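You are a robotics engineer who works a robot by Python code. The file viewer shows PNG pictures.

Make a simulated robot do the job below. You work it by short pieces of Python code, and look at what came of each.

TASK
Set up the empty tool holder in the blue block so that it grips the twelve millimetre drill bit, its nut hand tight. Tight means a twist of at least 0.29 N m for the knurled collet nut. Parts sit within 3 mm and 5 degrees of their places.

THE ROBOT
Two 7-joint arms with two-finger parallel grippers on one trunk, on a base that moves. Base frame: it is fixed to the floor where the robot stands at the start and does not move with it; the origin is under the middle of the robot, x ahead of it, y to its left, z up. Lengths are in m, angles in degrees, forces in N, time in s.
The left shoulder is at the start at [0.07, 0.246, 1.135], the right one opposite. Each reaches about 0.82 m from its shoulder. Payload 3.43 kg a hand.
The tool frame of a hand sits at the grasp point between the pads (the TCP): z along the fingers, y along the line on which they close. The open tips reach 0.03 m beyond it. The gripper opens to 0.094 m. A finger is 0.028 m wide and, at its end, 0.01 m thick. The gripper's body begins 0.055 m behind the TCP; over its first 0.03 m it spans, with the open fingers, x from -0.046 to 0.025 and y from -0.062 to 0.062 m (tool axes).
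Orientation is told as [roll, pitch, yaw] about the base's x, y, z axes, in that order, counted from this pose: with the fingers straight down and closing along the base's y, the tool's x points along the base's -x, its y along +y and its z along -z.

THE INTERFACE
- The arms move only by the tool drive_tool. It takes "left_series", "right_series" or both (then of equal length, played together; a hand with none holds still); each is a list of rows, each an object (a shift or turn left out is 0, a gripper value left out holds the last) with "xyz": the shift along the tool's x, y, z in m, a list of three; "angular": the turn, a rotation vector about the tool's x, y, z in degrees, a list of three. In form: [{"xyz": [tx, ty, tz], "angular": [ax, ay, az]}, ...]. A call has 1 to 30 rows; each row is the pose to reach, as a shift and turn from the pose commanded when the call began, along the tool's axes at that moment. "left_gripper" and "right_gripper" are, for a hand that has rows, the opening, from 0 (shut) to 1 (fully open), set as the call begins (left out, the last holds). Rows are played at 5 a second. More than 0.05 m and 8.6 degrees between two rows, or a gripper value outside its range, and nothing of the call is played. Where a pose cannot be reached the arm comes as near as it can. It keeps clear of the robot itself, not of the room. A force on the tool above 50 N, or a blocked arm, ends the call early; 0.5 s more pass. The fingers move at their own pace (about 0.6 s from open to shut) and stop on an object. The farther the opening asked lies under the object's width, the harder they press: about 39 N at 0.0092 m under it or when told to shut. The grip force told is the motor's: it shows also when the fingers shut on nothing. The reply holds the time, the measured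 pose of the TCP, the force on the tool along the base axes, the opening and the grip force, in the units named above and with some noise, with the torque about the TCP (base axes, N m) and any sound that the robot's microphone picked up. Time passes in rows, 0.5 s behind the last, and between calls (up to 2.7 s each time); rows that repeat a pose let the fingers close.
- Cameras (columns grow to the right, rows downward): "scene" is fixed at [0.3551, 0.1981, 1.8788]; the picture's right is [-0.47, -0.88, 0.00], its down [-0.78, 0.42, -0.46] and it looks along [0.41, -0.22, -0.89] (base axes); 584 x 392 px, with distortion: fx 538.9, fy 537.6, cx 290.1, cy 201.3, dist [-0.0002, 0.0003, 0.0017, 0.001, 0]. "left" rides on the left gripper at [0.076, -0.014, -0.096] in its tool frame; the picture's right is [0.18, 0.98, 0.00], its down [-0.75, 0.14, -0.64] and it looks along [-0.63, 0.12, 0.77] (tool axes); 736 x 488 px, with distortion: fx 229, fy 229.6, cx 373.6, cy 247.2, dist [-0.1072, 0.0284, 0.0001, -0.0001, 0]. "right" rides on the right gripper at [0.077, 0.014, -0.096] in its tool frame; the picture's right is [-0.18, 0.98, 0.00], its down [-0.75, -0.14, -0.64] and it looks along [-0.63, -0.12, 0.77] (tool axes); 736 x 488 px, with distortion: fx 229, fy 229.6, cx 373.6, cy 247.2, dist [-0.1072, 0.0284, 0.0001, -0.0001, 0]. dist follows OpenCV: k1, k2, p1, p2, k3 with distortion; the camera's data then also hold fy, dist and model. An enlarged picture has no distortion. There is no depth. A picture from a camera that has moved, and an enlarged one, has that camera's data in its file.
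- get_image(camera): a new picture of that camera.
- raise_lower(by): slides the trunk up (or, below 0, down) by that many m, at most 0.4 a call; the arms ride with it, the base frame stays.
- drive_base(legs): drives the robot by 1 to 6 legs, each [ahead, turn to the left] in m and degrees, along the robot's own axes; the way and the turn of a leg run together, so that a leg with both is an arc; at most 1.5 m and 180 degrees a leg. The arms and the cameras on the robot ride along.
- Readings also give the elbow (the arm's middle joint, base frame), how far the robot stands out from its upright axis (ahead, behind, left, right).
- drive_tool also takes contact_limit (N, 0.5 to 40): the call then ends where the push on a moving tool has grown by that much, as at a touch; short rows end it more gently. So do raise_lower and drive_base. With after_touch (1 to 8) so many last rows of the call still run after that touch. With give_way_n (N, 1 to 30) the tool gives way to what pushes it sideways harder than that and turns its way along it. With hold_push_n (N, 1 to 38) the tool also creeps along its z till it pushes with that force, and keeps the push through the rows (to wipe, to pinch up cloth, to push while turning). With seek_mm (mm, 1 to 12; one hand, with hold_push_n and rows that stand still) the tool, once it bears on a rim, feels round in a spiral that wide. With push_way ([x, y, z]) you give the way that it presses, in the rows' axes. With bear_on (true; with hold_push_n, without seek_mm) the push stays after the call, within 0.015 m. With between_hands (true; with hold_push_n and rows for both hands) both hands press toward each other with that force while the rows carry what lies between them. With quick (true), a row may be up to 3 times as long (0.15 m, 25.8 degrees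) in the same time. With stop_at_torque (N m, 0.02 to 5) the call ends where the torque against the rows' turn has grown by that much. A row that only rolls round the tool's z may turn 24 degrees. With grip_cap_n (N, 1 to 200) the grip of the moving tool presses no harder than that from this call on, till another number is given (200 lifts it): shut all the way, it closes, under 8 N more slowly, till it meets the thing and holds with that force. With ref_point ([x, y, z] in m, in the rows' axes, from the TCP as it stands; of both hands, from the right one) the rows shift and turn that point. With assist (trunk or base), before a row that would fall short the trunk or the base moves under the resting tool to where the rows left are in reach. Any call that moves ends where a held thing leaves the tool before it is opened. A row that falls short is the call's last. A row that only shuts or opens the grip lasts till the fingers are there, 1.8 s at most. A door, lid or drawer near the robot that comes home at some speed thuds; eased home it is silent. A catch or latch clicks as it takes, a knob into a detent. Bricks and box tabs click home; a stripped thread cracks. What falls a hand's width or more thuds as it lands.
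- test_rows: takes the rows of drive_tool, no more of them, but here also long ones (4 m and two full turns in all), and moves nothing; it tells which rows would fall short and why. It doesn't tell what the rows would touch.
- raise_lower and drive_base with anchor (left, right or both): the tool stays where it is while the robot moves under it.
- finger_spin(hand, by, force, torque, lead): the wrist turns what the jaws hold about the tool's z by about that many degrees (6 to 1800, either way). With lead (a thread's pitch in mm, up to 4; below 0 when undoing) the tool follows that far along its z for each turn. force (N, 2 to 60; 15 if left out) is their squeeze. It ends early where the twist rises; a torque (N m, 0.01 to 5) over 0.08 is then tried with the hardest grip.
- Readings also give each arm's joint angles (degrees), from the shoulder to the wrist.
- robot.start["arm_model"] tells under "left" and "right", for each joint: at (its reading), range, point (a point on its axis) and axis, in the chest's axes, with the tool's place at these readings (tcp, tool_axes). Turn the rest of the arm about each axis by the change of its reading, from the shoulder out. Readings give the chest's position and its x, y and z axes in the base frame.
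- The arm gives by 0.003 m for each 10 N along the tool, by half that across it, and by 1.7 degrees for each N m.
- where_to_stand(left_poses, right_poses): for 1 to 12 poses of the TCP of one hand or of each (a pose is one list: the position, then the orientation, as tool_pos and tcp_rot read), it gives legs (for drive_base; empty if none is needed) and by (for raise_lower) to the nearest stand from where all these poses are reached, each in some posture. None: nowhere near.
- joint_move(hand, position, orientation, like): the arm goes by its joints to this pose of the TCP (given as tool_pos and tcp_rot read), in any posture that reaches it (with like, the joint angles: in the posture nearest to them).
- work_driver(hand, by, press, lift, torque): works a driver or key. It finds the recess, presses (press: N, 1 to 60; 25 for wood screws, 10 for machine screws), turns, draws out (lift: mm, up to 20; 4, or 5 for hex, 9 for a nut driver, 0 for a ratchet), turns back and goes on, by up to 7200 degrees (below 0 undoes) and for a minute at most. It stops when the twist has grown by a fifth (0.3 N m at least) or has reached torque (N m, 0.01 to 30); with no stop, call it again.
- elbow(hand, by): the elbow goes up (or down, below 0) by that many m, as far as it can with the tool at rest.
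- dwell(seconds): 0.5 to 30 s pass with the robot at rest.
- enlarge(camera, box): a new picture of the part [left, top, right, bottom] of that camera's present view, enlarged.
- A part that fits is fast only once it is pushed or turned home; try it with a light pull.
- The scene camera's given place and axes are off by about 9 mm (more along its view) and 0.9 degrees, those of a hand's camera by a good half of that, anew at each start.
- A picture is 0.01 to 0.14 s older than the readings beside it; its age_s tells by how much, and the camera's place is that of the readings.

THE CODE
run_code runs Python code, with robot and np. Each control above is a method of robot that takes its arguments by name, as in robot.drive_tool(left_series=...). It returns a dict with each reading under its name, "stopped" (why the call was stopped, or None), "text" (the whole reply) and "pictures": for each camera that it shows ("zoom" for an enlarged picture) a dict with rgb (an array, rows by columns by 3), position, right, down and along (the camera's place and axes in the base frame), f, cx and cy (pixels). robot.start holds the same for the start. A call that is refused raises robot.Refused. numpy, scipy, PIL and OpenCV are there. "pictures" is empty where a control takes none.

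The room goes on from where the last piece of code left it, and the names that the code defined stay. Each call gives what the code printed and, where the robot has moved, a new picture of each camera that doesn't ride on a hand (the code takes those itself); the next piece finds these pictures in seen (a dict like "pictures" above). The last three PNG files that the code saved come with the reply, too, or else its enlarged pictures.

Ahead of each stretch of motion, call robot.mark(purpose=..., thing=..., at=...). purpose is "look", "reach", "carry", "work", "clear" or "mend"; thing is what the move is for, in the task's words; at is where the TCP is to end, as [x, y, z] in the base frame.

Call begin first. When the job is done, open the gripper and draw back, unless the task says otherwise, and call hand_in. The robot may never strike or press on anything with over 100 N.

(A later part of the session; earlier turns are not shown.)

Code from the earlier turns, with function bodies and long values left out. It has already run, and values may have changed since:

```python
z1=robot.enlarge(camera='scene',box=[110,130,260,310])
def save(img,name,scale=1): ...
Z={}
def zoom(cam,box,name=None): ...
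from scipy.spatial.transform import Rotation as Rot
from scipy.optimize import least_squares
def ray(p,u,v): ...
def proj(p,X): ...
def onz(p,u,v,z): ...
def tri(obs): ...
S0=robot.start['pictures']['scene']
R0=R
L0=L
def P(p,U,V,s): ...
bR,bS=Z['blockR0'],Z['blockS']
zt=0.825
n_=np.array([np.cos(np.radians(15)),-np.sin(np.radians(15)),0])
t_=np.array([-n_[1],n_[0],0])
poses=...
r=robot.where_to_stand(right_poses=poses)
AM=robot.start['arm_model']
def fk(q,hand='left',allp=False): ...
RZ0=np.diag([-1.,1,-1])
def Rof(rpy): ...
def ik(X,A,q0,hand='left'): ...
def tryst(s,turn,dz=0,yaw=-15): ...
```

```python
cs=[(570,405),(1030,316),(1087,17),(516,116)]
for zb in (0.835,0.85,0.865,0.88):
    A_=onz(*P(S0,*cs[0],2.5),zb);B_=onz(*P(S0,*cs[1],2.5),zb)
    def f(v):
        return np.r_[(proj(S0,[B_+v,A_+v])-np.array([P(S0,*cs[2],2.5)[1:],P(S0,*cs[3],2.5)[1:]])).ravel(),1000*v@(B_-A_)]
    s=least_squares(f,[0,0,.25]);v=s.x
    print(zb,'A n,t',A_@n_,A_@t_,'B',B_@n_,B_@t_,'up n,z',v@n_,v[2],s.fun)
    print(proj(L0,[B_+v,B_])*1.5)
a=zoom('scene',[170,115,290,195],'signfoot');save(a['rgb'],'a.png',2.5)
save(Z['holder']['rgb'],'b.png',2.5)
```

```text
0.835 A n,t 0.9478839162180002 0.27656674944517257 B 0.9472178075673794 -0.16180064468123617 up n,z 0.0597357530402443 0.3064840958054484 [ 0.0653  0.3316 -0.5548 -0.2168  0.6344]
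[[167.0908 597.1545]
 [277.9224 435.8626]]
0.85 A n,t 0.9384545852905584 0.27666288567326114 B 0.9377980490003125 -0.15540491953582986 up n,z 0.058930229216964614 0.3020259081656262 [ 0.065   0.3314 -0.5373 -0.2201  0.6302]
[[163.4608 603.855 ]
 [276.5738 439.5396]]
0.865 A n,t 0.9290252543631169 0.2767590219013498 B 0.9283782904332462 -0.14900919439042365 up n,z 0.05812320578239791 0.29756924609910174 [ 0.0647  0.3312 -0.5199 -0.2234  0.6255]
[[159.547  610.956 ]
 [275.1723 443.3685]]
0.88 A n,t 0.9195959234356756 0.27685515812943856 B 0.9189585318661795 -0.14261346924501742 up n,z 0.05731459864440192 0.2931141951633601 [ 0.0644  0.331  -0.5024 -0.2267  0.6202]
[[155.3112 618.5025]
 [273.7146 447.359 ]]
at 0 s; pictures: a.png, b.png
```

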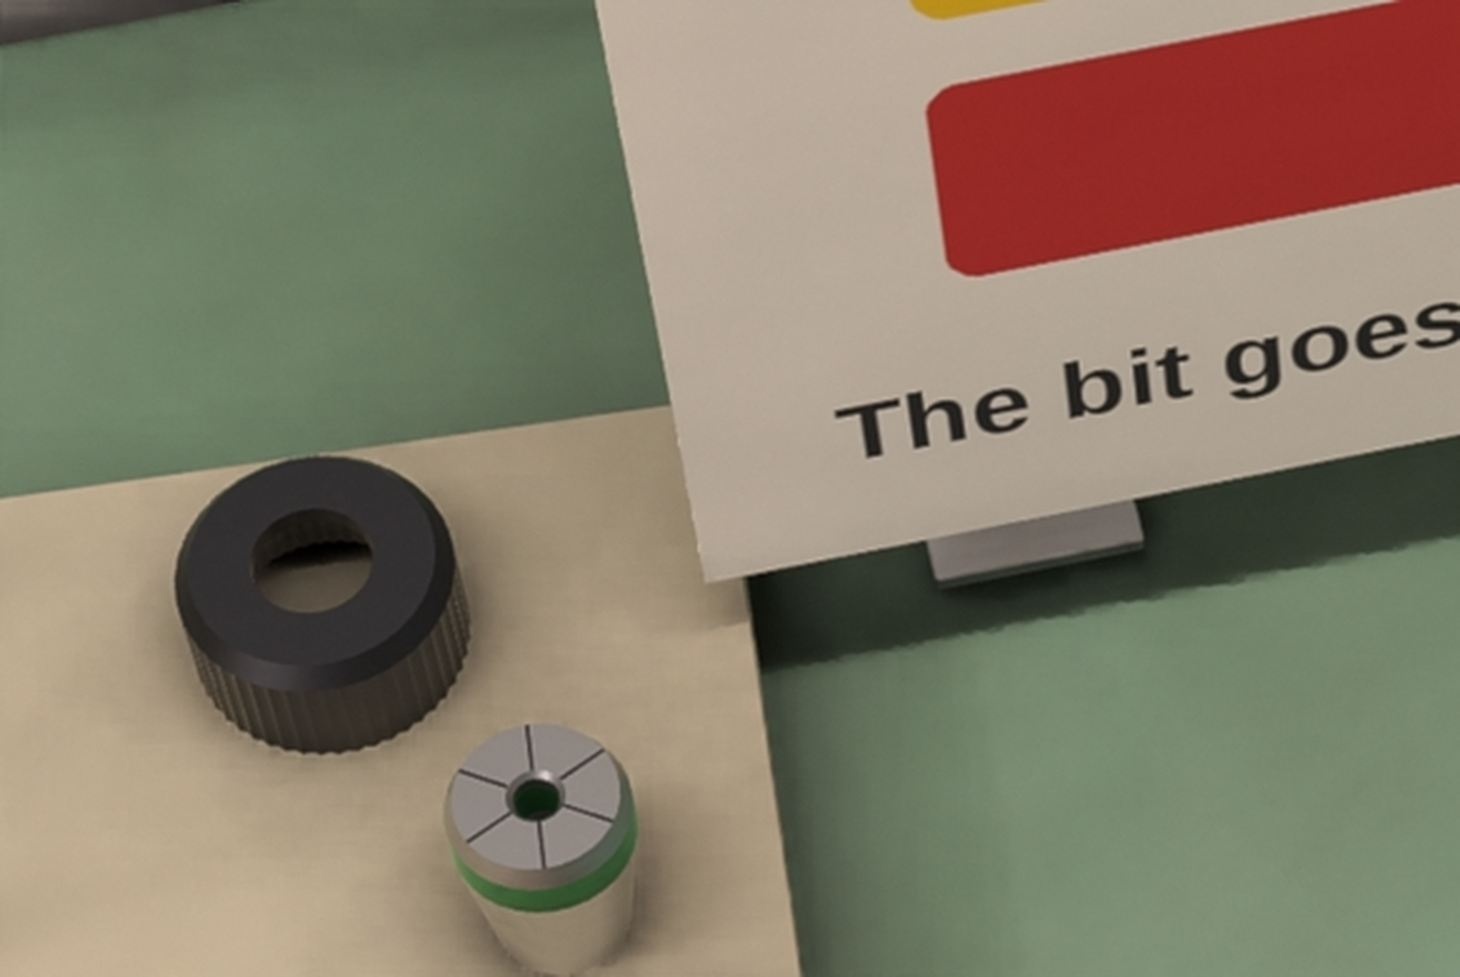

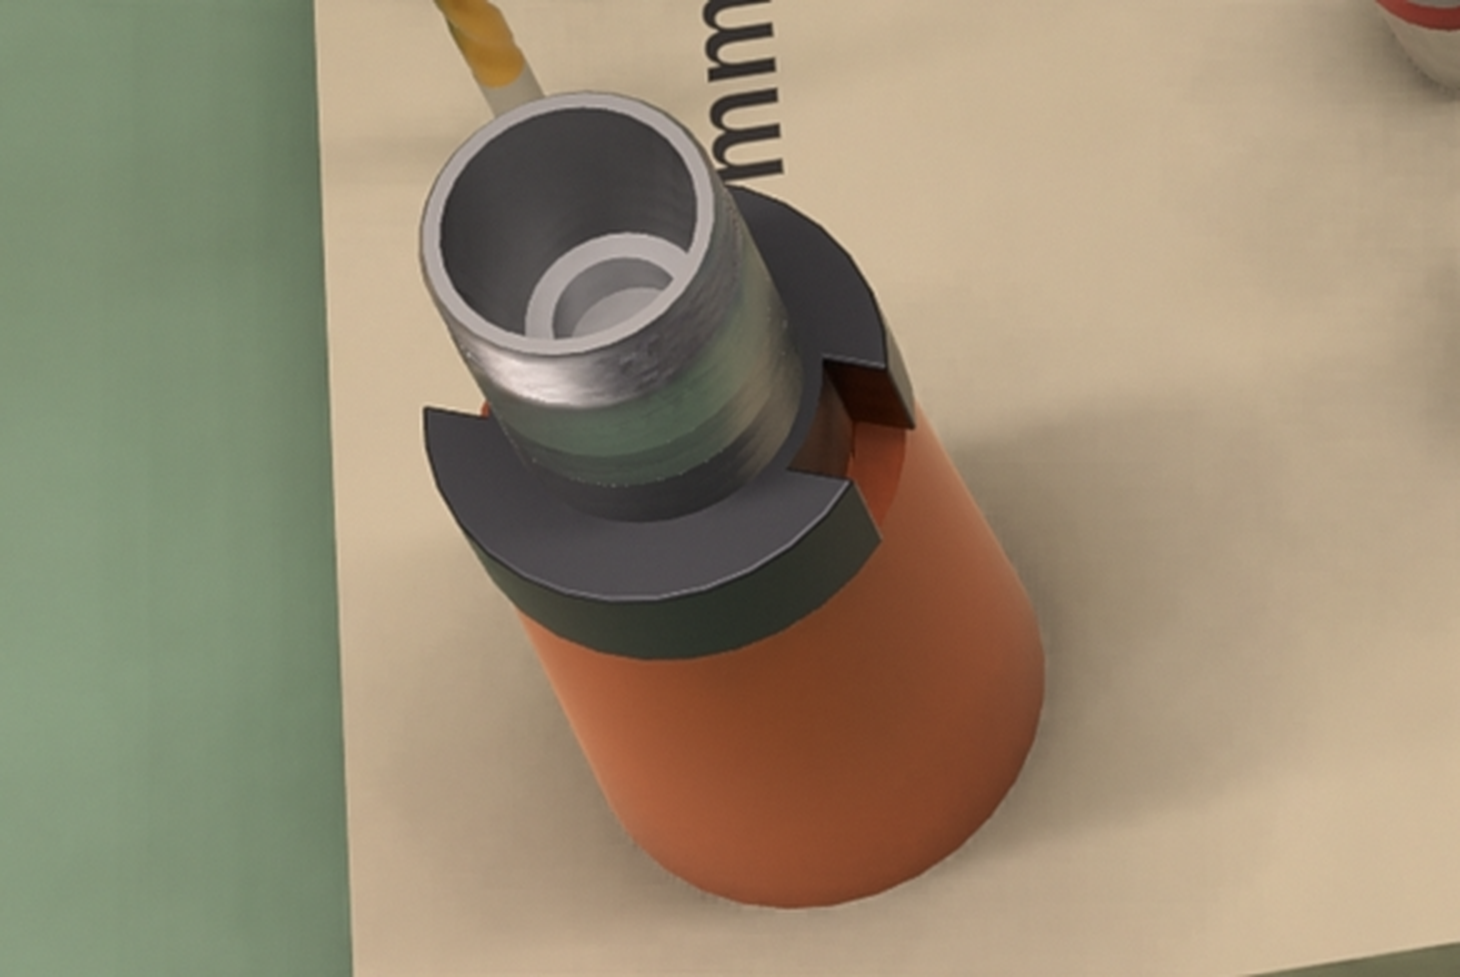

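```python
def tryst(s,turn,dz=0):
    th=np.radians(turn);c=s*np.sinc(th/2/np.pi);B=np.array([c*np.cos(th/2),c*np.sin(th/2),1.1343+dz]);Rb=Rot.from_euler('z',th).as_matrix()
    print('stand',B,B@n_,B@t_,'right tcp',B+Rb@np.array(AM['right']['tcp']),'left tcp',B+Rb@np.array(AM['left']['tcp']))
    q=np.array(AM['left']['at']);cur=np.r_[B+Rb@np.array(AM['left']['tcp']),turn]
    for nm,p in [('overH',[0.80,0.22,1.08,55]),('H',[0.80,0.22,.99,55]),('overB',[.628,-.25,1.08,72]),('B',[.628,-.25,.98,72]),('col',[.8,.09,.89,140]),('B',[.628,-.25,1.02,110]),('drill',[.965,.2,.92,150]),('B',[.628,-.25,1.1,120]),('nut',[.995,.075,.875,250]),('B',[.628,-.25,1.0,200]),('B+',[.628,-.25,1.0,100]),('B-',[.628,-.25,1.0,0])]:
        p=np.array(p,float)
        for a in np.linspace(0,1,9)[1:]:
            w=cur+(p-cur)*a;q,e=ik(Rb.T@(w[:3]-B),Rb.T@Rof([0,0,w[3]]),q)
        cur=p;print(nm,np.round(q),round(e,1),'elbow',np.round(B+Rb@fk(q,allp=True)[2][3],2))
tryst(0.27,-44);tryst(0.24,-42)
h=Z['holder']
def circfit(p,uv,s,z):
    X=np.array([onz(*P(p,u,v,s),z) for u,v in uv])[:,:2]
    A=np.c_[2*X,np.ones(len(X))];c=np.linalg.lstsq(A,(X**2).sum(1),rcond=None)[0]
    r=np.sqrt(c[2]+c[0]**2+c[1]**2);return c[:2],round(2*r,4),round(np.std(np.linalg.norm(X-c[:2],axis=1)),5)
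print('base',circfit(h,[(620,810),(700,889),(800,908),(900,880),(1000,795),(1044,680)],2.5,.845))
for z in (.93,.94,.95,.96): print('flange',z,circfit(h,[(425,407),(460,510),(550,583),(640,600),(760,565),(849,480),(886,366),(850,255),(740,186)],2.5,z))
for z in (.98,.99,1.0,1.01): print('top',z,circfit(h,[(420,245),(470,140),(585,92),(680,130),(715,205),(660,315),(555,354),(460,320)],2.5,z))
d=onz(*P(h,425,407,2.5),.95)-onz(*P(h,849,480,2.5),.95);print('slot dir',np.degrees(np.arctan2(d[1],d[0])))
print('slot w',np.linalg.norm(onz(*P(h,886,366,2.5),.95)-onz(*P(h,849,480,2.5),.95)))
d=onz(*P(bS,616,326,2.5),.935)-onz(*P(bS,979,246,2.5),.935);print('key dir S',np.degrees(np.arctan2(d[1],d[0])))
d=onz(*P(bR,793,762,2),.935)-onz(*P(bR,434,746,2),.935);print('key dir R',np.degrees(np.arctan2(d[1],d[0])))
```

```text
stand [ 0.2442 -0.0987  1.1343] 0.2614507203033563 -0.03210211189019572 right tcp [ 0.435  -0.4023  1.1555] left tcp [ 0.5266 -0.1783  1.2015]
overH [  89.  132.  113.  110.   42.  144. -158.] 0.0 elbow [0.5  0.32 1.15]
H [ 101.  136.   94.  115.   40.  131. -150.] 0.0 elbow [0.49 0.32 1.1 ]
overB [112.  53.  91. 123.  70. 122. -35.] 0.0 elbow [0.75 0.06 1.21]
B [101.  56.  86. 129.  62. 109. -26.] 0.0 elbow [0.75 0.06 1.17]
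col [ 95. 123.  77. 125.  51. 102. -26.] 0.0 elbow [0.55 0.31 1.12]
B [103.  55.  90. 127.  64. 116.   8.] 0.0 elbow [0.75 0.06 1.18]
drill [ 97. 104.  81.  76.  55. 106. -47.] 0.0 elbow [0.64 0.27 1.12]
B [105.  52. 102. 121.  62. 133.   8.] 0.0 elbow [0.75 0.05 1.19]
nut [85. 88. 84. 74. 65. 94. 71.] 0.0 elbow [0.69 0.21 1.13]
B [ 95.  55.  96. 128.  58. 118.  98.] 0.0 elbow [0.75 0.06 1.15]
B+ [104.  55.  86. 128.  65. 111.   1.] 0.0 elbow [0.75 0.06 1.18]
B- [112.  55.  78. 128.  70. 106. -98.] 0.0 elbow [0.75 0.06 1.2 ]
stand [ 0.2191 -0.0841  1.1343] 0.23337702009195238 -0.024528913225347077 right tcp [ 0.4203 -0.3809  1.1555] left tcp [ 0.504  -0.1538  1.2015]
overH [  87.  123.  113.  106.   42.  142. -154.] 0.0 elbow [0.51 0.33 1.15]
H [  99.  127.   93.  111.   43.  127. -144.] 0.0 elbow [0.49 0.34 1.11]
overB [106.  49.  96. 116.  63. 126. -41.] 0.0 elbow [0.72 0.06 1.2 ]
B [ 94.  51.  92. 121.  57. 114. -34.] 0.0 elbow [0.73 0.07 1.15]
col [ 88. 113.  82. 119.  57.  97. -21.] 0.0 elbow [0.56 0.32 1.13]
B [ 98.  51.  95. 120.  59. 120.   1.] 0.0 elbow [0.72 0.07 1.17]
drill [ 91.  94.  85.  68.  59. 104. -47.] 0.0 elbow [0.64 0.26 1.13]
B [103.  48. 102. 114.  57. 135.   2.] 0.0 elbow [0.72 0.06 1.19]
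nut [76. 78. 96. 63. 61. 98. 67.] 0.0 elbow [0.69 0.2  1.11]
B [ 89.  51. 100. 121.  52. 122.  90.] 0.0 elbow [0.73 0.07 1.14]
B+ [100.  51.  89. 121.  61. 114.  -6.] 0.0 elbow [0.72 0.07 1.17]
B- [ 108.   51.   81.  121.   68.  107. -103.] 0.0 elbow [0.72 0.07 1.19]
base (array([0.8094, 0.2328]), np.float64(0.068), np.float64(0.00038))
flange 0.93 (array([0.8259, 0.2325]), np.float64(0.0648), np.float64(0.00023))
flange 0.94 (array([0.821 , 0.2321]), np.float64(0.0642), np.float64(0.00023))
flange 0.95 (array([0.816 , 0.2318]), np.float64(0.0635), np.float64(0.00023))
flange 0.96 (array([0.811 , 0.2314]), np.float64(0.0628), np.float64(0.00023))
top 0.98 (array([0.8293, 0.2325]), np.float64(0.0393), np.float64(0.00023))
top 0.99 (array([0.824 , 0.2321]), np.float64(0.0389), np.float64(0.00023))
top 1.0 (array([0.8187, 0.2317]), np.float64(0.0384), np.float64(0.00022))
top 1.01 (array([0.8135, 0.2313]), np.float64(0.038), np.float64(0.00022))
slot dir 51.66819612136607
slot w 0.017456900862779377
key dir S 75.30807788566155
key dir R 75.21970807167422
at 0 s; pictures: none, as the robot has not moved
```

```python
robot.mark(purpose='reach',thing='tool holder',at=[0.80,0.22,1.02])
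r=robot.drive_base(legs=[[0.25,-43]]);print(r['text'])
L1=robot.get_image(camera='left')['pictures']['left'];R1=robot.get_image(camera='right')['pictures']['right']
save(L1['rgb'],'l.png',1.5);save(R1['rgb'],'r.png',1.5)
```

```text
time: 2.8
left_tool_pos: [0.5136, -0.1649, 1.2005]
left_tcp_rot: [0.0, 0.1, -43.0]
left_ft_force: [0.4, 0.1, 0.5]
left_moment: [0.01, 0.0, -0.01]
left_width: 0.094
left_gripper_force: 0.1
left_joint angles: [136.2, 51.1, 97.6, 126.5, 92.5, 132.0, -143.9]
left_elbow: [0.6898, 0.1004, 1.286]
right_tool_pos: [0.426, -0.3909, 1.1568]
right_tcp_rot: [0.0, 0.1, -43.0]
right_ft_force: [0.6, 0.3, 0.4]
right_moment: [0.03, 0.02, 0.02]
right_width: 0.0942
right_gripper_force: 0.1
right_joint angles: [169.6, 23.8, 46.8, 115.7, 2.4, -90.8, 79.9]
right_elbow: [0.0983, -0.4352, 1.3992]
trunk travel left (down, up): [-0.715, 0.125]
robot x, y, heading: [0.2301, -0.0882, -42.9]
stands out: [0.405, 0.272, 0.519, 0.417]
chest position: [0.2299, -0.0912, 1.1348]
chest axes: [[0.7313, -0.682, -0.0009], [0.682, 0.7313, 0.0003], [0.0005, -0.0008, 1.0]]
at 3 s; pictures: scene, l.png, r.png
```

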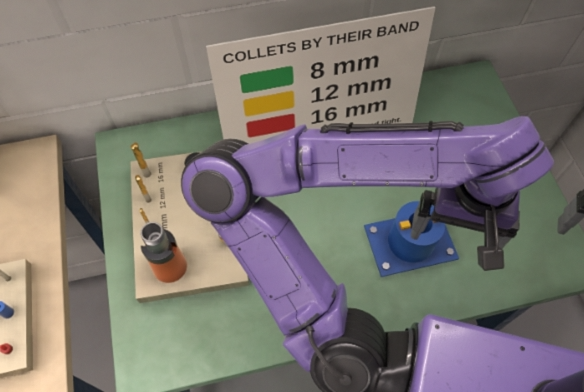

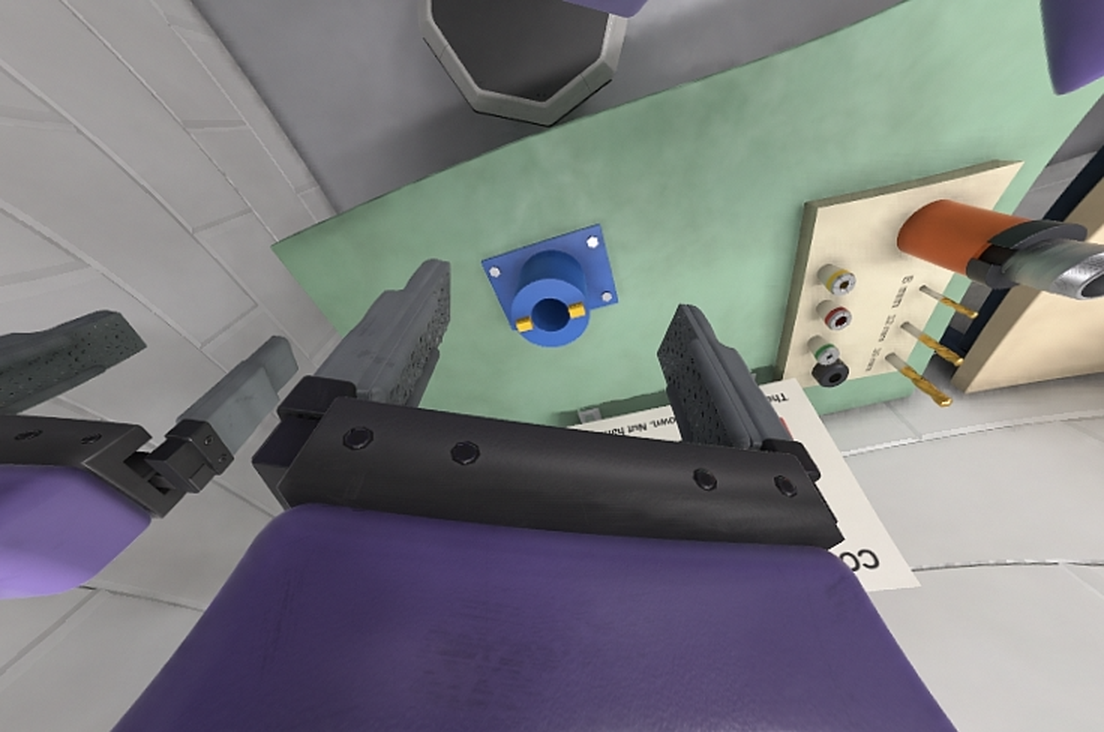

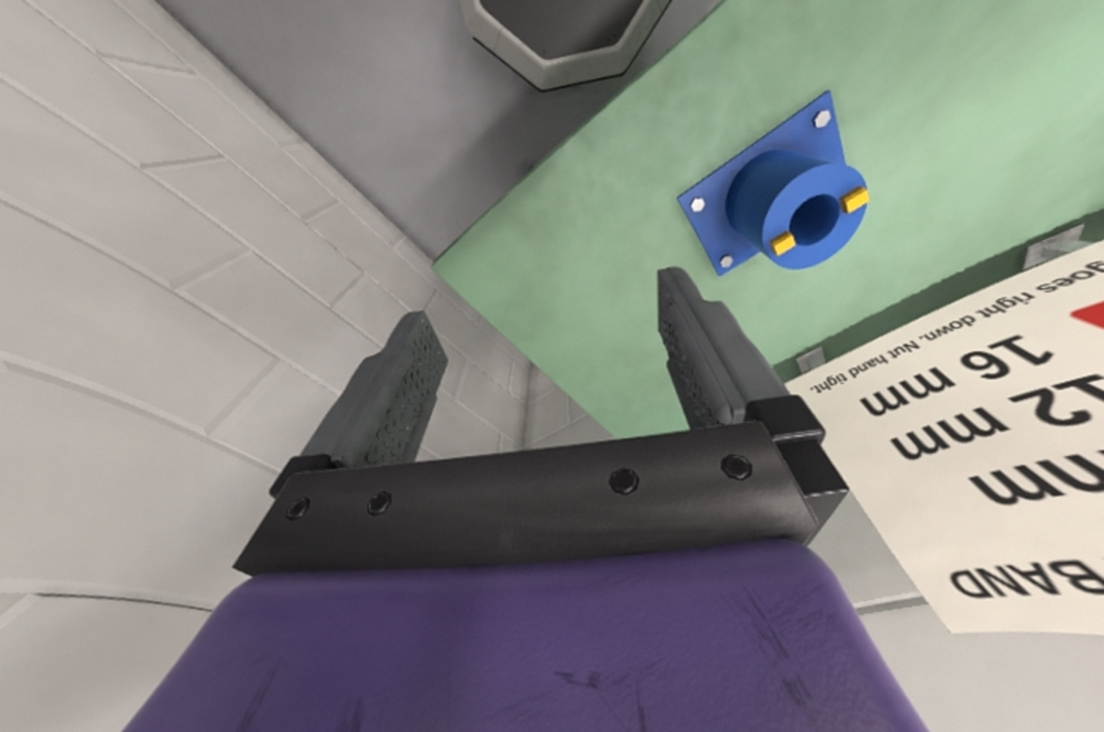

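```python
g=robot.get_image(camera='left');print(g.keys());print(g['text'])
for i in range(5):
    p=robot.get_image(camera='left')['pictures']['left'];print(p['position'],p['along'],p['right'])
a=zoom('left',[300,143,435,237],'blockL1');b=zoom('right',[440,50,600,195],'blockR1');c=zoom('left',[510,95,700,280],'trayL1')
print(a['position'],c['position'])
save(a['rgb'],'a.png',2);save(b['rgb'],'b.png',2);save(c['rgb'],'c.png',2)
```

```text
dict_keys(['stopped', 'text', 'taken', 'pictures'])
taken
[ 0.4469 -0.1223  1.2984] [ 0.5422 -0.342  -0.7675] [0.5342 0.8454 0.0007]
[ 0.4469 -0.1223  1.2984] [ 0.5422 -0.342  -0.7675] [0.5342 0.8454 0.0007]
[ 0.4469 -0.1223  1.2984] [ 0.5422 -0.342  -0.7675] [0.5342 0.8454 0.0007]
[ 0.4469 -0.1223  1.2984] [ 0.5422 -0.342  -0.7675] [0.5342 0.8454 0.0007]
[ 0.4469 -0.1223  1.2984] [ 0.5422 -0.342  -0.7675] [0.5342 0.8454 0.0007]
[ 0.4469 -0.1223  1.2984] [ 0.4469 -0.1223  1.2984]
at 3 s; pictures: a.png, b.png, c.png
```

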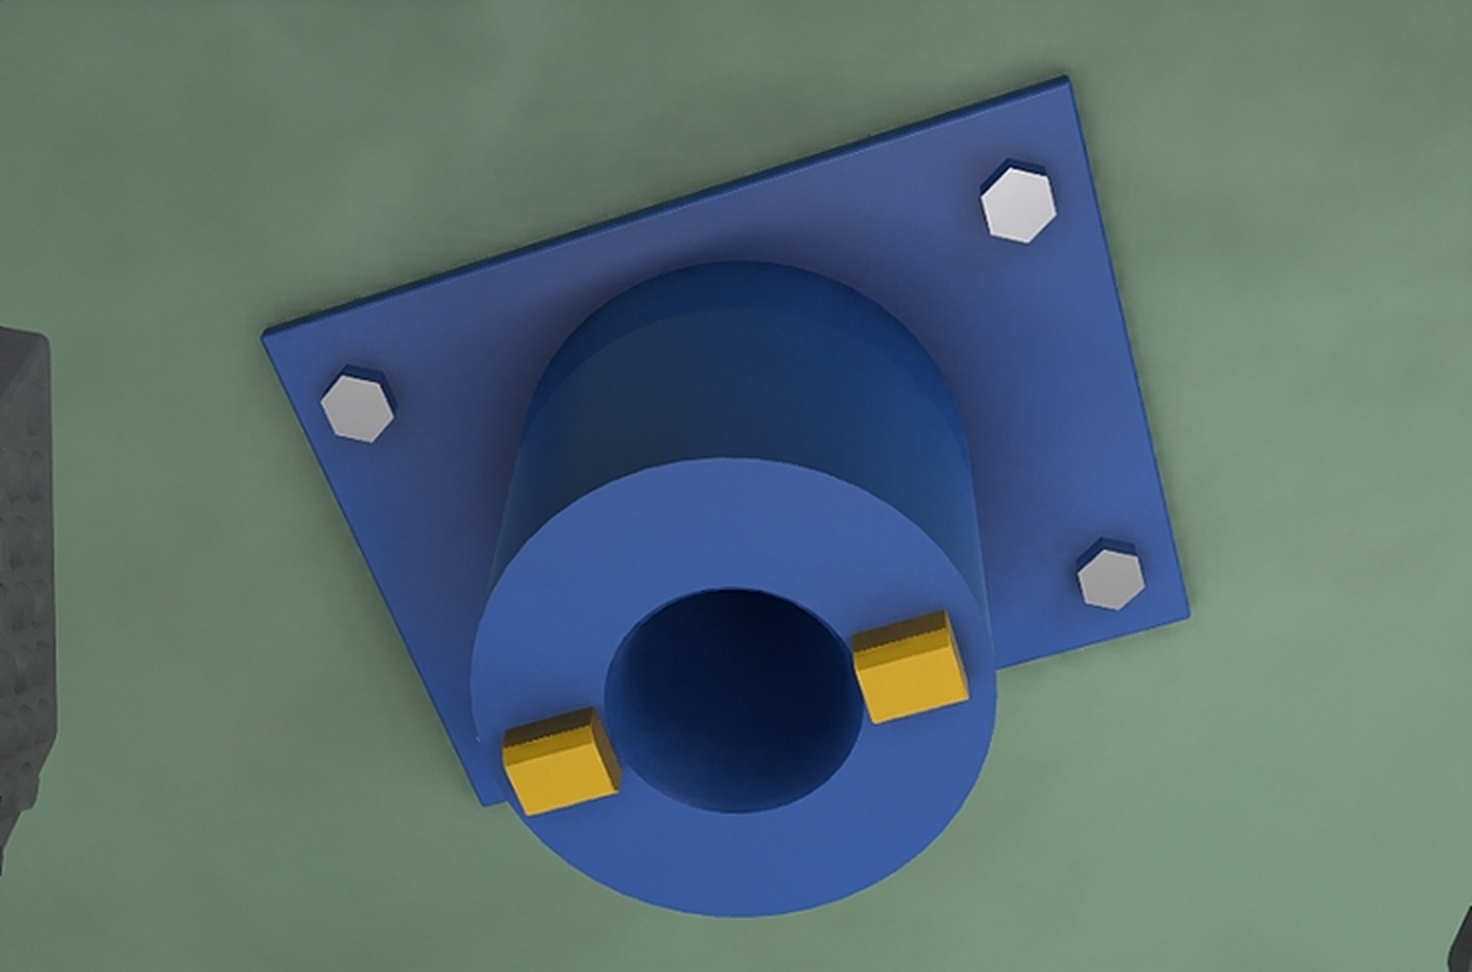

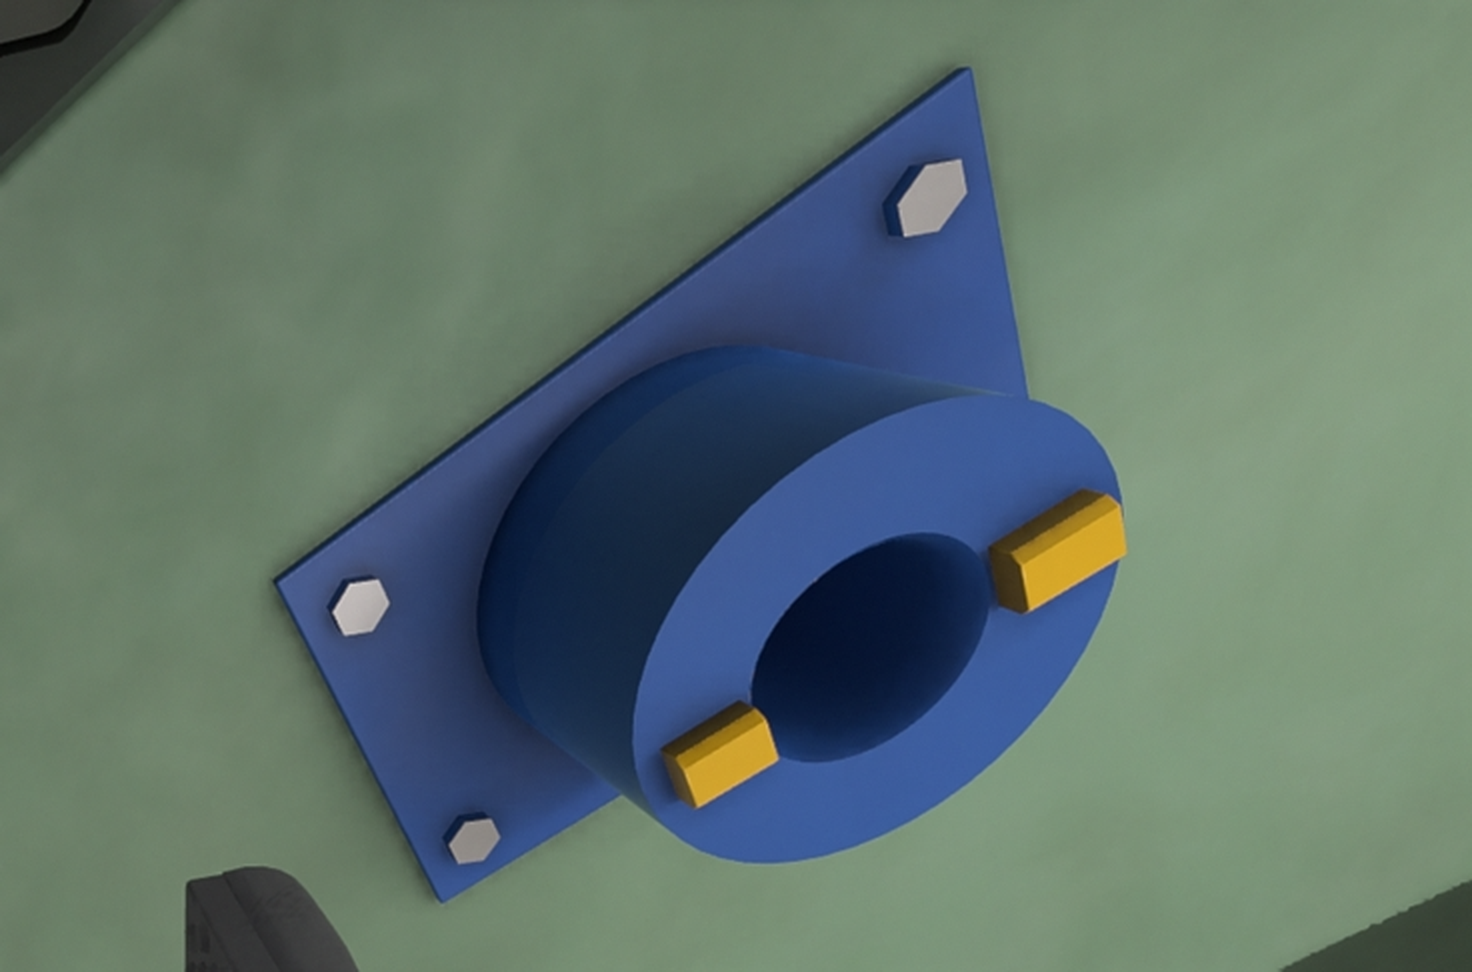

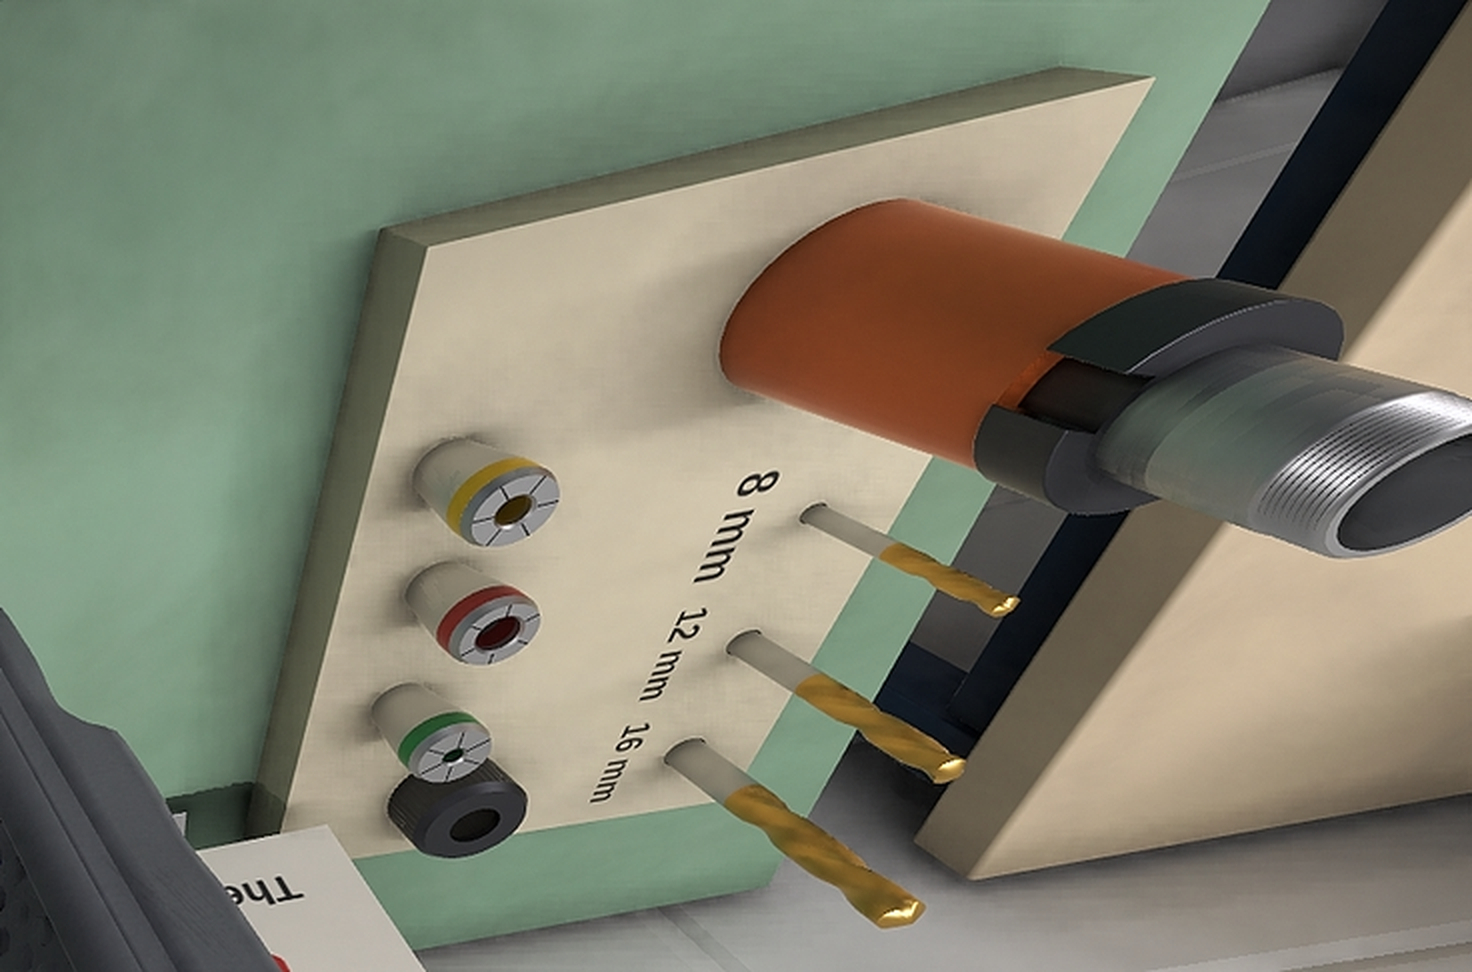

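```python
OBS=[];CIR=[]   # (view, pic, name, u, v, sigma px)
def add(view,p,s,d,sig=1.0):
    for k,uv in d.items():
        _,u,v=P(p,uv[0],uv[1],s);OBS.append((view,p,k,u,v,uv[2] if len(uv)>2 else sig))
add('S',bS,2.5,{'boltNL':(404,795),'boltFL':(264,388),'boltNR':(1125,631),'cornNL':(351,912),'cornFL':(159,338),'cornFR':(995,155),'cornNR':(1224,712),'keyL':(616,326,2),'keyR':(979,246,2),'hole':(791,310,1.5)},.7)
add('R0',bR,2,{'boltNL':(1027,279),'boltFL':(1021,558),'cornNL':(1103,198),'cornFL':(1086,592),'cornFR':(349,557),'keyL':(793,769,2),'keyR':(434,754,2),'hole':(622,717,2)},.7)
add('L1',Z['blockL1'],2,{'boltNL':(1019,205),'boltFL':(1111,579),'boltNR':(357,408),'cornNL':(1070,82),'cornFL':(1190,617),'cornFR':(483,806),'cornNR':(262,339),'keyL':(914,688,2),'keyR':(563,780,2),'hole':(734,703,2)},.7)
add('R1',Z['blockR1'],2,{'boltNL':(932,198),'boltNR':(361,606),'boltFR':(474,839),'cornNL':(971,68),'cornFR':(443,903),'cornNR':(277,581),'keyL':(1073,557,2),'keyR':(731,765,2),'hole':(869,650,2)},.7)
add('L1',Z['trayL1'],2,{'trayNR':(428,246),'trayNL':(1155,78),'yel':(513,510),'red':(496,632),'grn':(453,755),'nut':(475,825),'d12b':(744,643,2),'d16b':(684,752,2),'d12t':(955,772,3),'d16t':(908,914,3),'signBL':(328,825),'d8t':(1010,607,3)},1)
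z1p=z1['pictures']['zoom']
add('S',z1p,1,{'trayNR':(429,327),'trayNL':(186,366),'trayFL':(173.5,68.5)},1)
add('S',Z['collet'],1.5,{'yel':(474,384.5),'red':(385,128.5)})
add('S',Z['signfoot'],2.5,{'grn':(535,796),'nut':(311,561),'signBL':(706,582)})
add('S',Z['drills'],1.5,{'d12b':(1303-876,1004-586.5,2),'d16b':(1294-876,831-586.5,2),'d12t':(1230-876,848-586.5,3),'d16t':(1208-876,632-586.5,3),'d8t':(1253-876,1070-586.5,3)})
add('S',S0,2.5,{'signBR':(1030,316),'signTR':(1087,17),'signTL':(516,116),'tblFL':(238,332)},.6)
add('L1',L1,1.5,{'signTL':(920,585),'tblNR':(271,247)},.7)
add('L1',Z['trayL1'],2,{'tblFL':(768,887)},2)
add('R1',R1,1.5,{'signTR':(951,632),'signBR':(785,384),'tblNR':(433,265)},.7)
add('R0',R0,1.5,{'tblNR':(213,274),'tblNL':(899,320)},.7)
add('L0',L0,1.5,{'tblNL':(659,403),'signTR':(127,629),'cornNR':(257,319),'boltNR':(265,332)},.7)
SAMEZ=[['boltNL','boltFL','boltNR','boltFR'],['cornNL','cornFL','cornNR','cornFR'],['trayNR','trayNL','trayFL','d12b','d16b'],['yel','red','grn'],['keyL','keyR'],['tblNR','tblNL','tblFL'],['signBL','signBR'],['signTL','signTR']]
SAMEXY=[['d12b','d12t',.001],['d16b','d16t',.001]]
CAL={c:np.zeros(6) for c in 'SLR'};VW={};PT={};CR={}
def adj(p,d):
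    M=np.array([p['right'],p['down'],p['along']],float).T
    U,_,Vt=np.linalg.svd(M);M=U@Vt
    q=dict(p);q['position']=np.array(p['position'])+M@d[:3];M=M@Rot.from_rotvec(d[3:]).as_matrix()
    q['right'],q['down'],q['along']=M.T;return q
def C(p,view): return adj(p,CAL[view[0]]+VW.get(view,np.zeros(6)))
def bundle(verbose=True,vs=(.0004,.06)):
    global CAL,VW,PT,CR
    names=sorted({o[2] for o in OBS});views=sorted({o[0] for o in OBS+CIR}-{'S'});cn=sorted({c[2] for c in CIR})
    for k in names:
        if k not in PT:
            ob=[(C(o[1],o[0]),o[3],o[4]) for o in OBS if o[2]==k]
            PT[k]=tri(ob)[0] if len({o[0] for o in OBS if o[2]==k})>1 else onz(*ob[0],.85)
    x0=np.concatenate([CAL[c] for c in 'SLR']+[VW.get(v,np.zeros(6)) for v in views]+[PT[k] for k in names]+[CR[k] for k in cn])
    def un(x):
        cal={c:x[6*i:6*i+6] for i,c in enumerate('SLR')};o=18
        vw={v:x[o+6*i:o+6*i+6] for i,v in enumerate(views)};o+=6*len(views)
        pt={k:x[o+3*i:o+3*i+3] for i,k in enumerate(names)};o+=3*len(names)
        cr={k:x[o+4*i:o+4*i+4] for i,k in enumerate(cn)};return cal,vw,pt,cr
    def f(x):
        cal,vw,pt,cr=un(x);r=[];cache={}
        def cam(v,p):
            if id(p) not in cache: cache[id(p)]=adj(p,cal[v[0]]+vw.get(v,np.zeros(6)))
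            return cache[id(p)]
        for v,p,k,u,w,s in OBS: r.append((proj(cam(v,p),pt[k])[0]-[u,w])/s)
        for v,p,k,uv,s in CIR: r.append(circres(cam(v,p),cr[k],uv)/s)
        r.append(cal['S']/np.r_[.006,.006,.01,[np.radians(.6)]*3])
        for c in 'LR': r.append(cal[c]/np.r_[.003,.003,.005,[np.radians(.35)]*3])
        for v in views: r.append(vw[v]/np.r_[[vs[0]]*3,[np.radians(vs[1])]*3])
        al={**pt,**cr}
        for g in SAMEZ:
            g=[k for k in g if k in al];r.append(np.array([(al[k][2]-al[g[0]][2])/.0001 for k in g[1:]]))
        for a,b,s in SAMEXY:
            if a in al and b in al: r.append((al[a][:2]-al[b][:2])/s)
        for fn in EXTRA: r.append(fn(cal,vw,al))
        return np.concatenate(r)
    s=least_squares(f,x0,x_scale=.001,loss='soft_l1',f_scale=2.,max_nfev=40);CAL,VW,pt,cr=un(s.x);PT.update(pt);CR.update(cr)
    sd=un(np.sqrt(np.diag(np.linalg.pinv(s.jac.T@s.jac))))
    print('rms',np.sqrt(np.mean(s.fun**2)))
    for c in 'SLR': print(c,CAL[c][:3]*1000,np.degrees(CAL[c][3:]),'sd',np.round(sd[0][c][:3]*1000,2),np.round(np.degrees(sd[0][c][3:]),2))
    for i,o in enumerate(OBS):
        if np.abs(s.fun[2*i:2*i+2]).max()>2.5: print('  out',o[0],o[2],s.fun[2*i:2*i+2])
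    if verbose:
        for v in views: print(v,np.round(VW[v][:3]*1000,2),np.round(np.degrees(VW[v][3:]),3))
        for k in names: print(k,PT[k],np.round(sd[2][k]*1000,1))
    for k in cn: print(k,CR[k],np.round(sd[3][k]*1000,2))
def circres(p,c,uv):
    # pinhole pictures only; signed pixel distance from a horizontal circle c=[x,y,z,r]
    def g(uv):
        d=p['along']+np.outer((uv[:,0]-p['cx'])/p['f'],p['right'])+np.outer((uv[:,1]-p['cy'])/p['f'],p['down'])
        X=p['position']+d*((c[2]-p['position'][2])/d[:,2])[:,None]
        return np.linalg.norm(X[:,:2]-c[:2],axis=1)-c[3]
    g0=g(uv);return g0/np.hypot(g(uv+[1,0])-g0,g(uv+[0,1])-g0)
EXTRA=[]
bundle()
a=zoom('left',[640,130,736,215],'holderL1');save(a['rgb'],'a.png',2)
```

```text
rms 0.6167171414908472
S [  3.4408  -0.7195 -13.2284] [ 0.2486  0.2018 -0.029 ] sd [4.06 3.91 4.89] [0.21 0.19 0.2 ]
L [ 1.8665 -0.8757  6.3476] [ 0.0735  0.2064 -0.2533] sd [2.49 2.18 3.64] [0.16 0.16 0.18]
R [10.1981 -3.3823  8.717 ] [ 0.0678  0.428  -0.0984] sd [2.1  2.18 3.61] [0.13 0.17 0.18]
  out R1 boltFR [ 3.384  -0.1815]
L0 [0.18 0.05 0.06] [-0.019  0.069  0.004]
L1 [-0.14 -0.05 -0.  ] [ 0.03  -0.05  -0.015]
R0 [ 0.27 -0.44  0.08] [ 0.084  0.05  -0.017]
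R1 [-0.17  0.38 -0.01] [-0.076 -0.017  0.008]
boltFL [ 0.6879 -0.1905  0.8383] [4.3 2.7 5.1]
boltFR [ 0.6522 -0.3264  0.8383] [4.1 2.7 5.1]
boltNL [ 0.6059 -0.1691  0.8383] [3.8 2.4 5.1]
boltNR [ 0.5697 -0.3059  0.8383] [3.5 2.3 5.1]
cornFL [ 0.7088 -0.1805  0.8317] [4.5 2.7 5.2]
cornFR [ 0.6653 -0.3462  0.8317] [4.1 2.7 5.2]
cornNL [ 0.5928 -0.1502  0.8317] [3.7 2.4 5.2]
cornNR [ 0.5491 -0.3156  0.8317] [3.4 2.2 5.2]
d12b [0.9719 0.2095 0.8556] [6.8 4.7 5.2]
d12t [0.9719 0.2093 0.9545] [6.8 4.8 5. ]
d16b [1.034  0.1885 0.8556] [7.3 4.8 5.2]
d16t [1.034  0.1883 0.9724] [7.3 4.8 5. ]
d8t [0.9086 0.2298 0.9376] [6.5 4.8 5.3]
grn [0.9261 0.0692 0.8969] [6.2 4.  4.9]
hole [ 0.6286 -0.2482  0.9251] [3.8 2.4 4.8]
keyL [ 0.6381 -0.2159  0.9343] [3.9 2.5 4.7]
keyR [ 0.6211 -0.2808  0.9343] [3.8 2.4 4.7]
nut [0.9987 0.0826 0.8818] [6.8 4.3 5.2]
red [0.863  0.0898 0.8969] [5.7 3.9 4.9]
signBL [0.9637 0.0209 0.8778] [6.5 4.  5.3]
signBR [ 0.8564 -0.39    0.8778] [5.7 3.8 5.3]
signTL [1.0172 0.006  1.178 ] [6.6 4.1 4. ]
signTR [ 0.909 -0.406  1.178] [5.5 3.6 4. ]
tblFL [1.2176 0.2553 0.8298] [9.3 5.8 5.7]
tblNL [0.6096 0.405  0.8298] [5.7 5.6 5.7]
tblNR [ 0.3603 -0.5558  0.8298] [2.5 3.3 5.7]
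trayFL [1.0829 0.2099 0.8556] [7.8 5.1 5.2]
trayNL [0.7765 0.3116 0.8556] [5.6 4.8 5.2]
trayNR [0.7052 0.0995 0.8556] [4.8 3.5 5.2]
yel [0.8034 0.0979 0.8969] [5.3 3.7 4.9]
at 3 s; pictures: a.png
```

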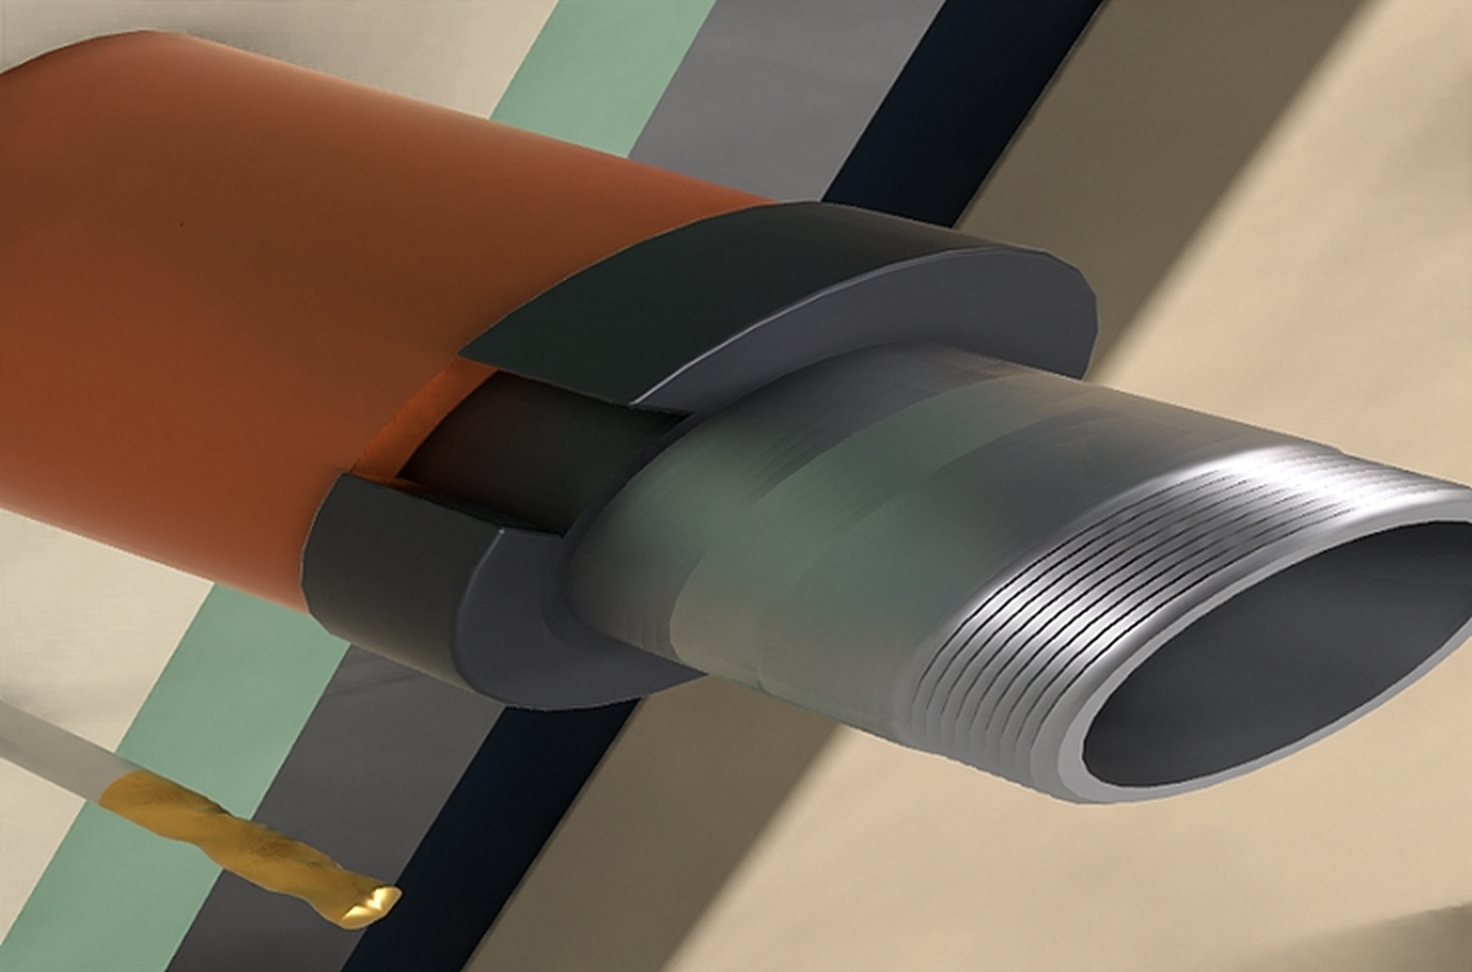

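```python
def addc(view,p,s,name,uv,sig=1.5):
    CIR.append((view,p,name,(np.array(uv,float)+.5)/s-.5,sig))
addc('S',h,2.5,'hIn',[(440,245),(482,150),(583,107),(665,140),(697,208),(650,300),(555,338),(478,310)])
addc('L1',Z['holderL1'],2,'hIn',[(1083,748),(1100,777),(1150,787),(1250,762),(1400,683),(1130,668),(1250,582),(1400,524)])
CR['hIn']=np.array([.805,.228,1.03,.017])
add('S',h,2.5,{'slNt':(849,480),'slFt':(886,366),'slNb':(881,541),'slFb':(916,428)})
add('L1',Z['holderL1'],2,{'slNt':(632,403),'slFt':(501,530),'slNb':(459,354),'slFb':(346,473)},1.5)
SAMEZ+= [['slNt','slFt'],['slNb','slFb']];SAMEXY+=[['slNt','slNb',.0002],['slFt','slFb',.0002]]
bundle(False)
for k in ('slNt','slFt','slNb','slFb','trayNR','hole'): print(k,PT[k])
a=zoom('left',[200,160,340,280],'f1');b=zoom('left',[420,190,560,310],'f2')
save(a['rgb'],'a.png',2);save(b['rgb'],'b.png',2)
```

```text
rms 0.427631020582955
S [ 8.1635  1.2356 -3.0978] [0.3854 0.517  0.1623] sd [4.27 3.3  4.48] [0.17 0.19 0.19]
L [-3.1077  2.5213  1.8327] [ 0.1611  0.0441 -0.1209] sd [2.56 2.08 3.06] [0.15 0.15 0.17]
R [ 6.4693 -0.1845  3.728 ] [0.0662 0.3447 0.0316] sd [2.1  1.98 3.04] [0.13 0.17 0.18]
hIn [0.797  0.2137 1.0377 0.0164] [5.07 4.22 3.73 0.18]
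slNt [0.7718 0.1959 0.9849]
slFt [0.7848 0.1852 0.9849]
slNb [0.7718 0.1958 0.9637]
slFb [0.7848 0.1853 0.9638]
trayNR [0.6969 0.0899 0.8709]
hole [ 0.6219 -0.2508  0.9359]
at 3 s; pictures: a.png, b.png
```

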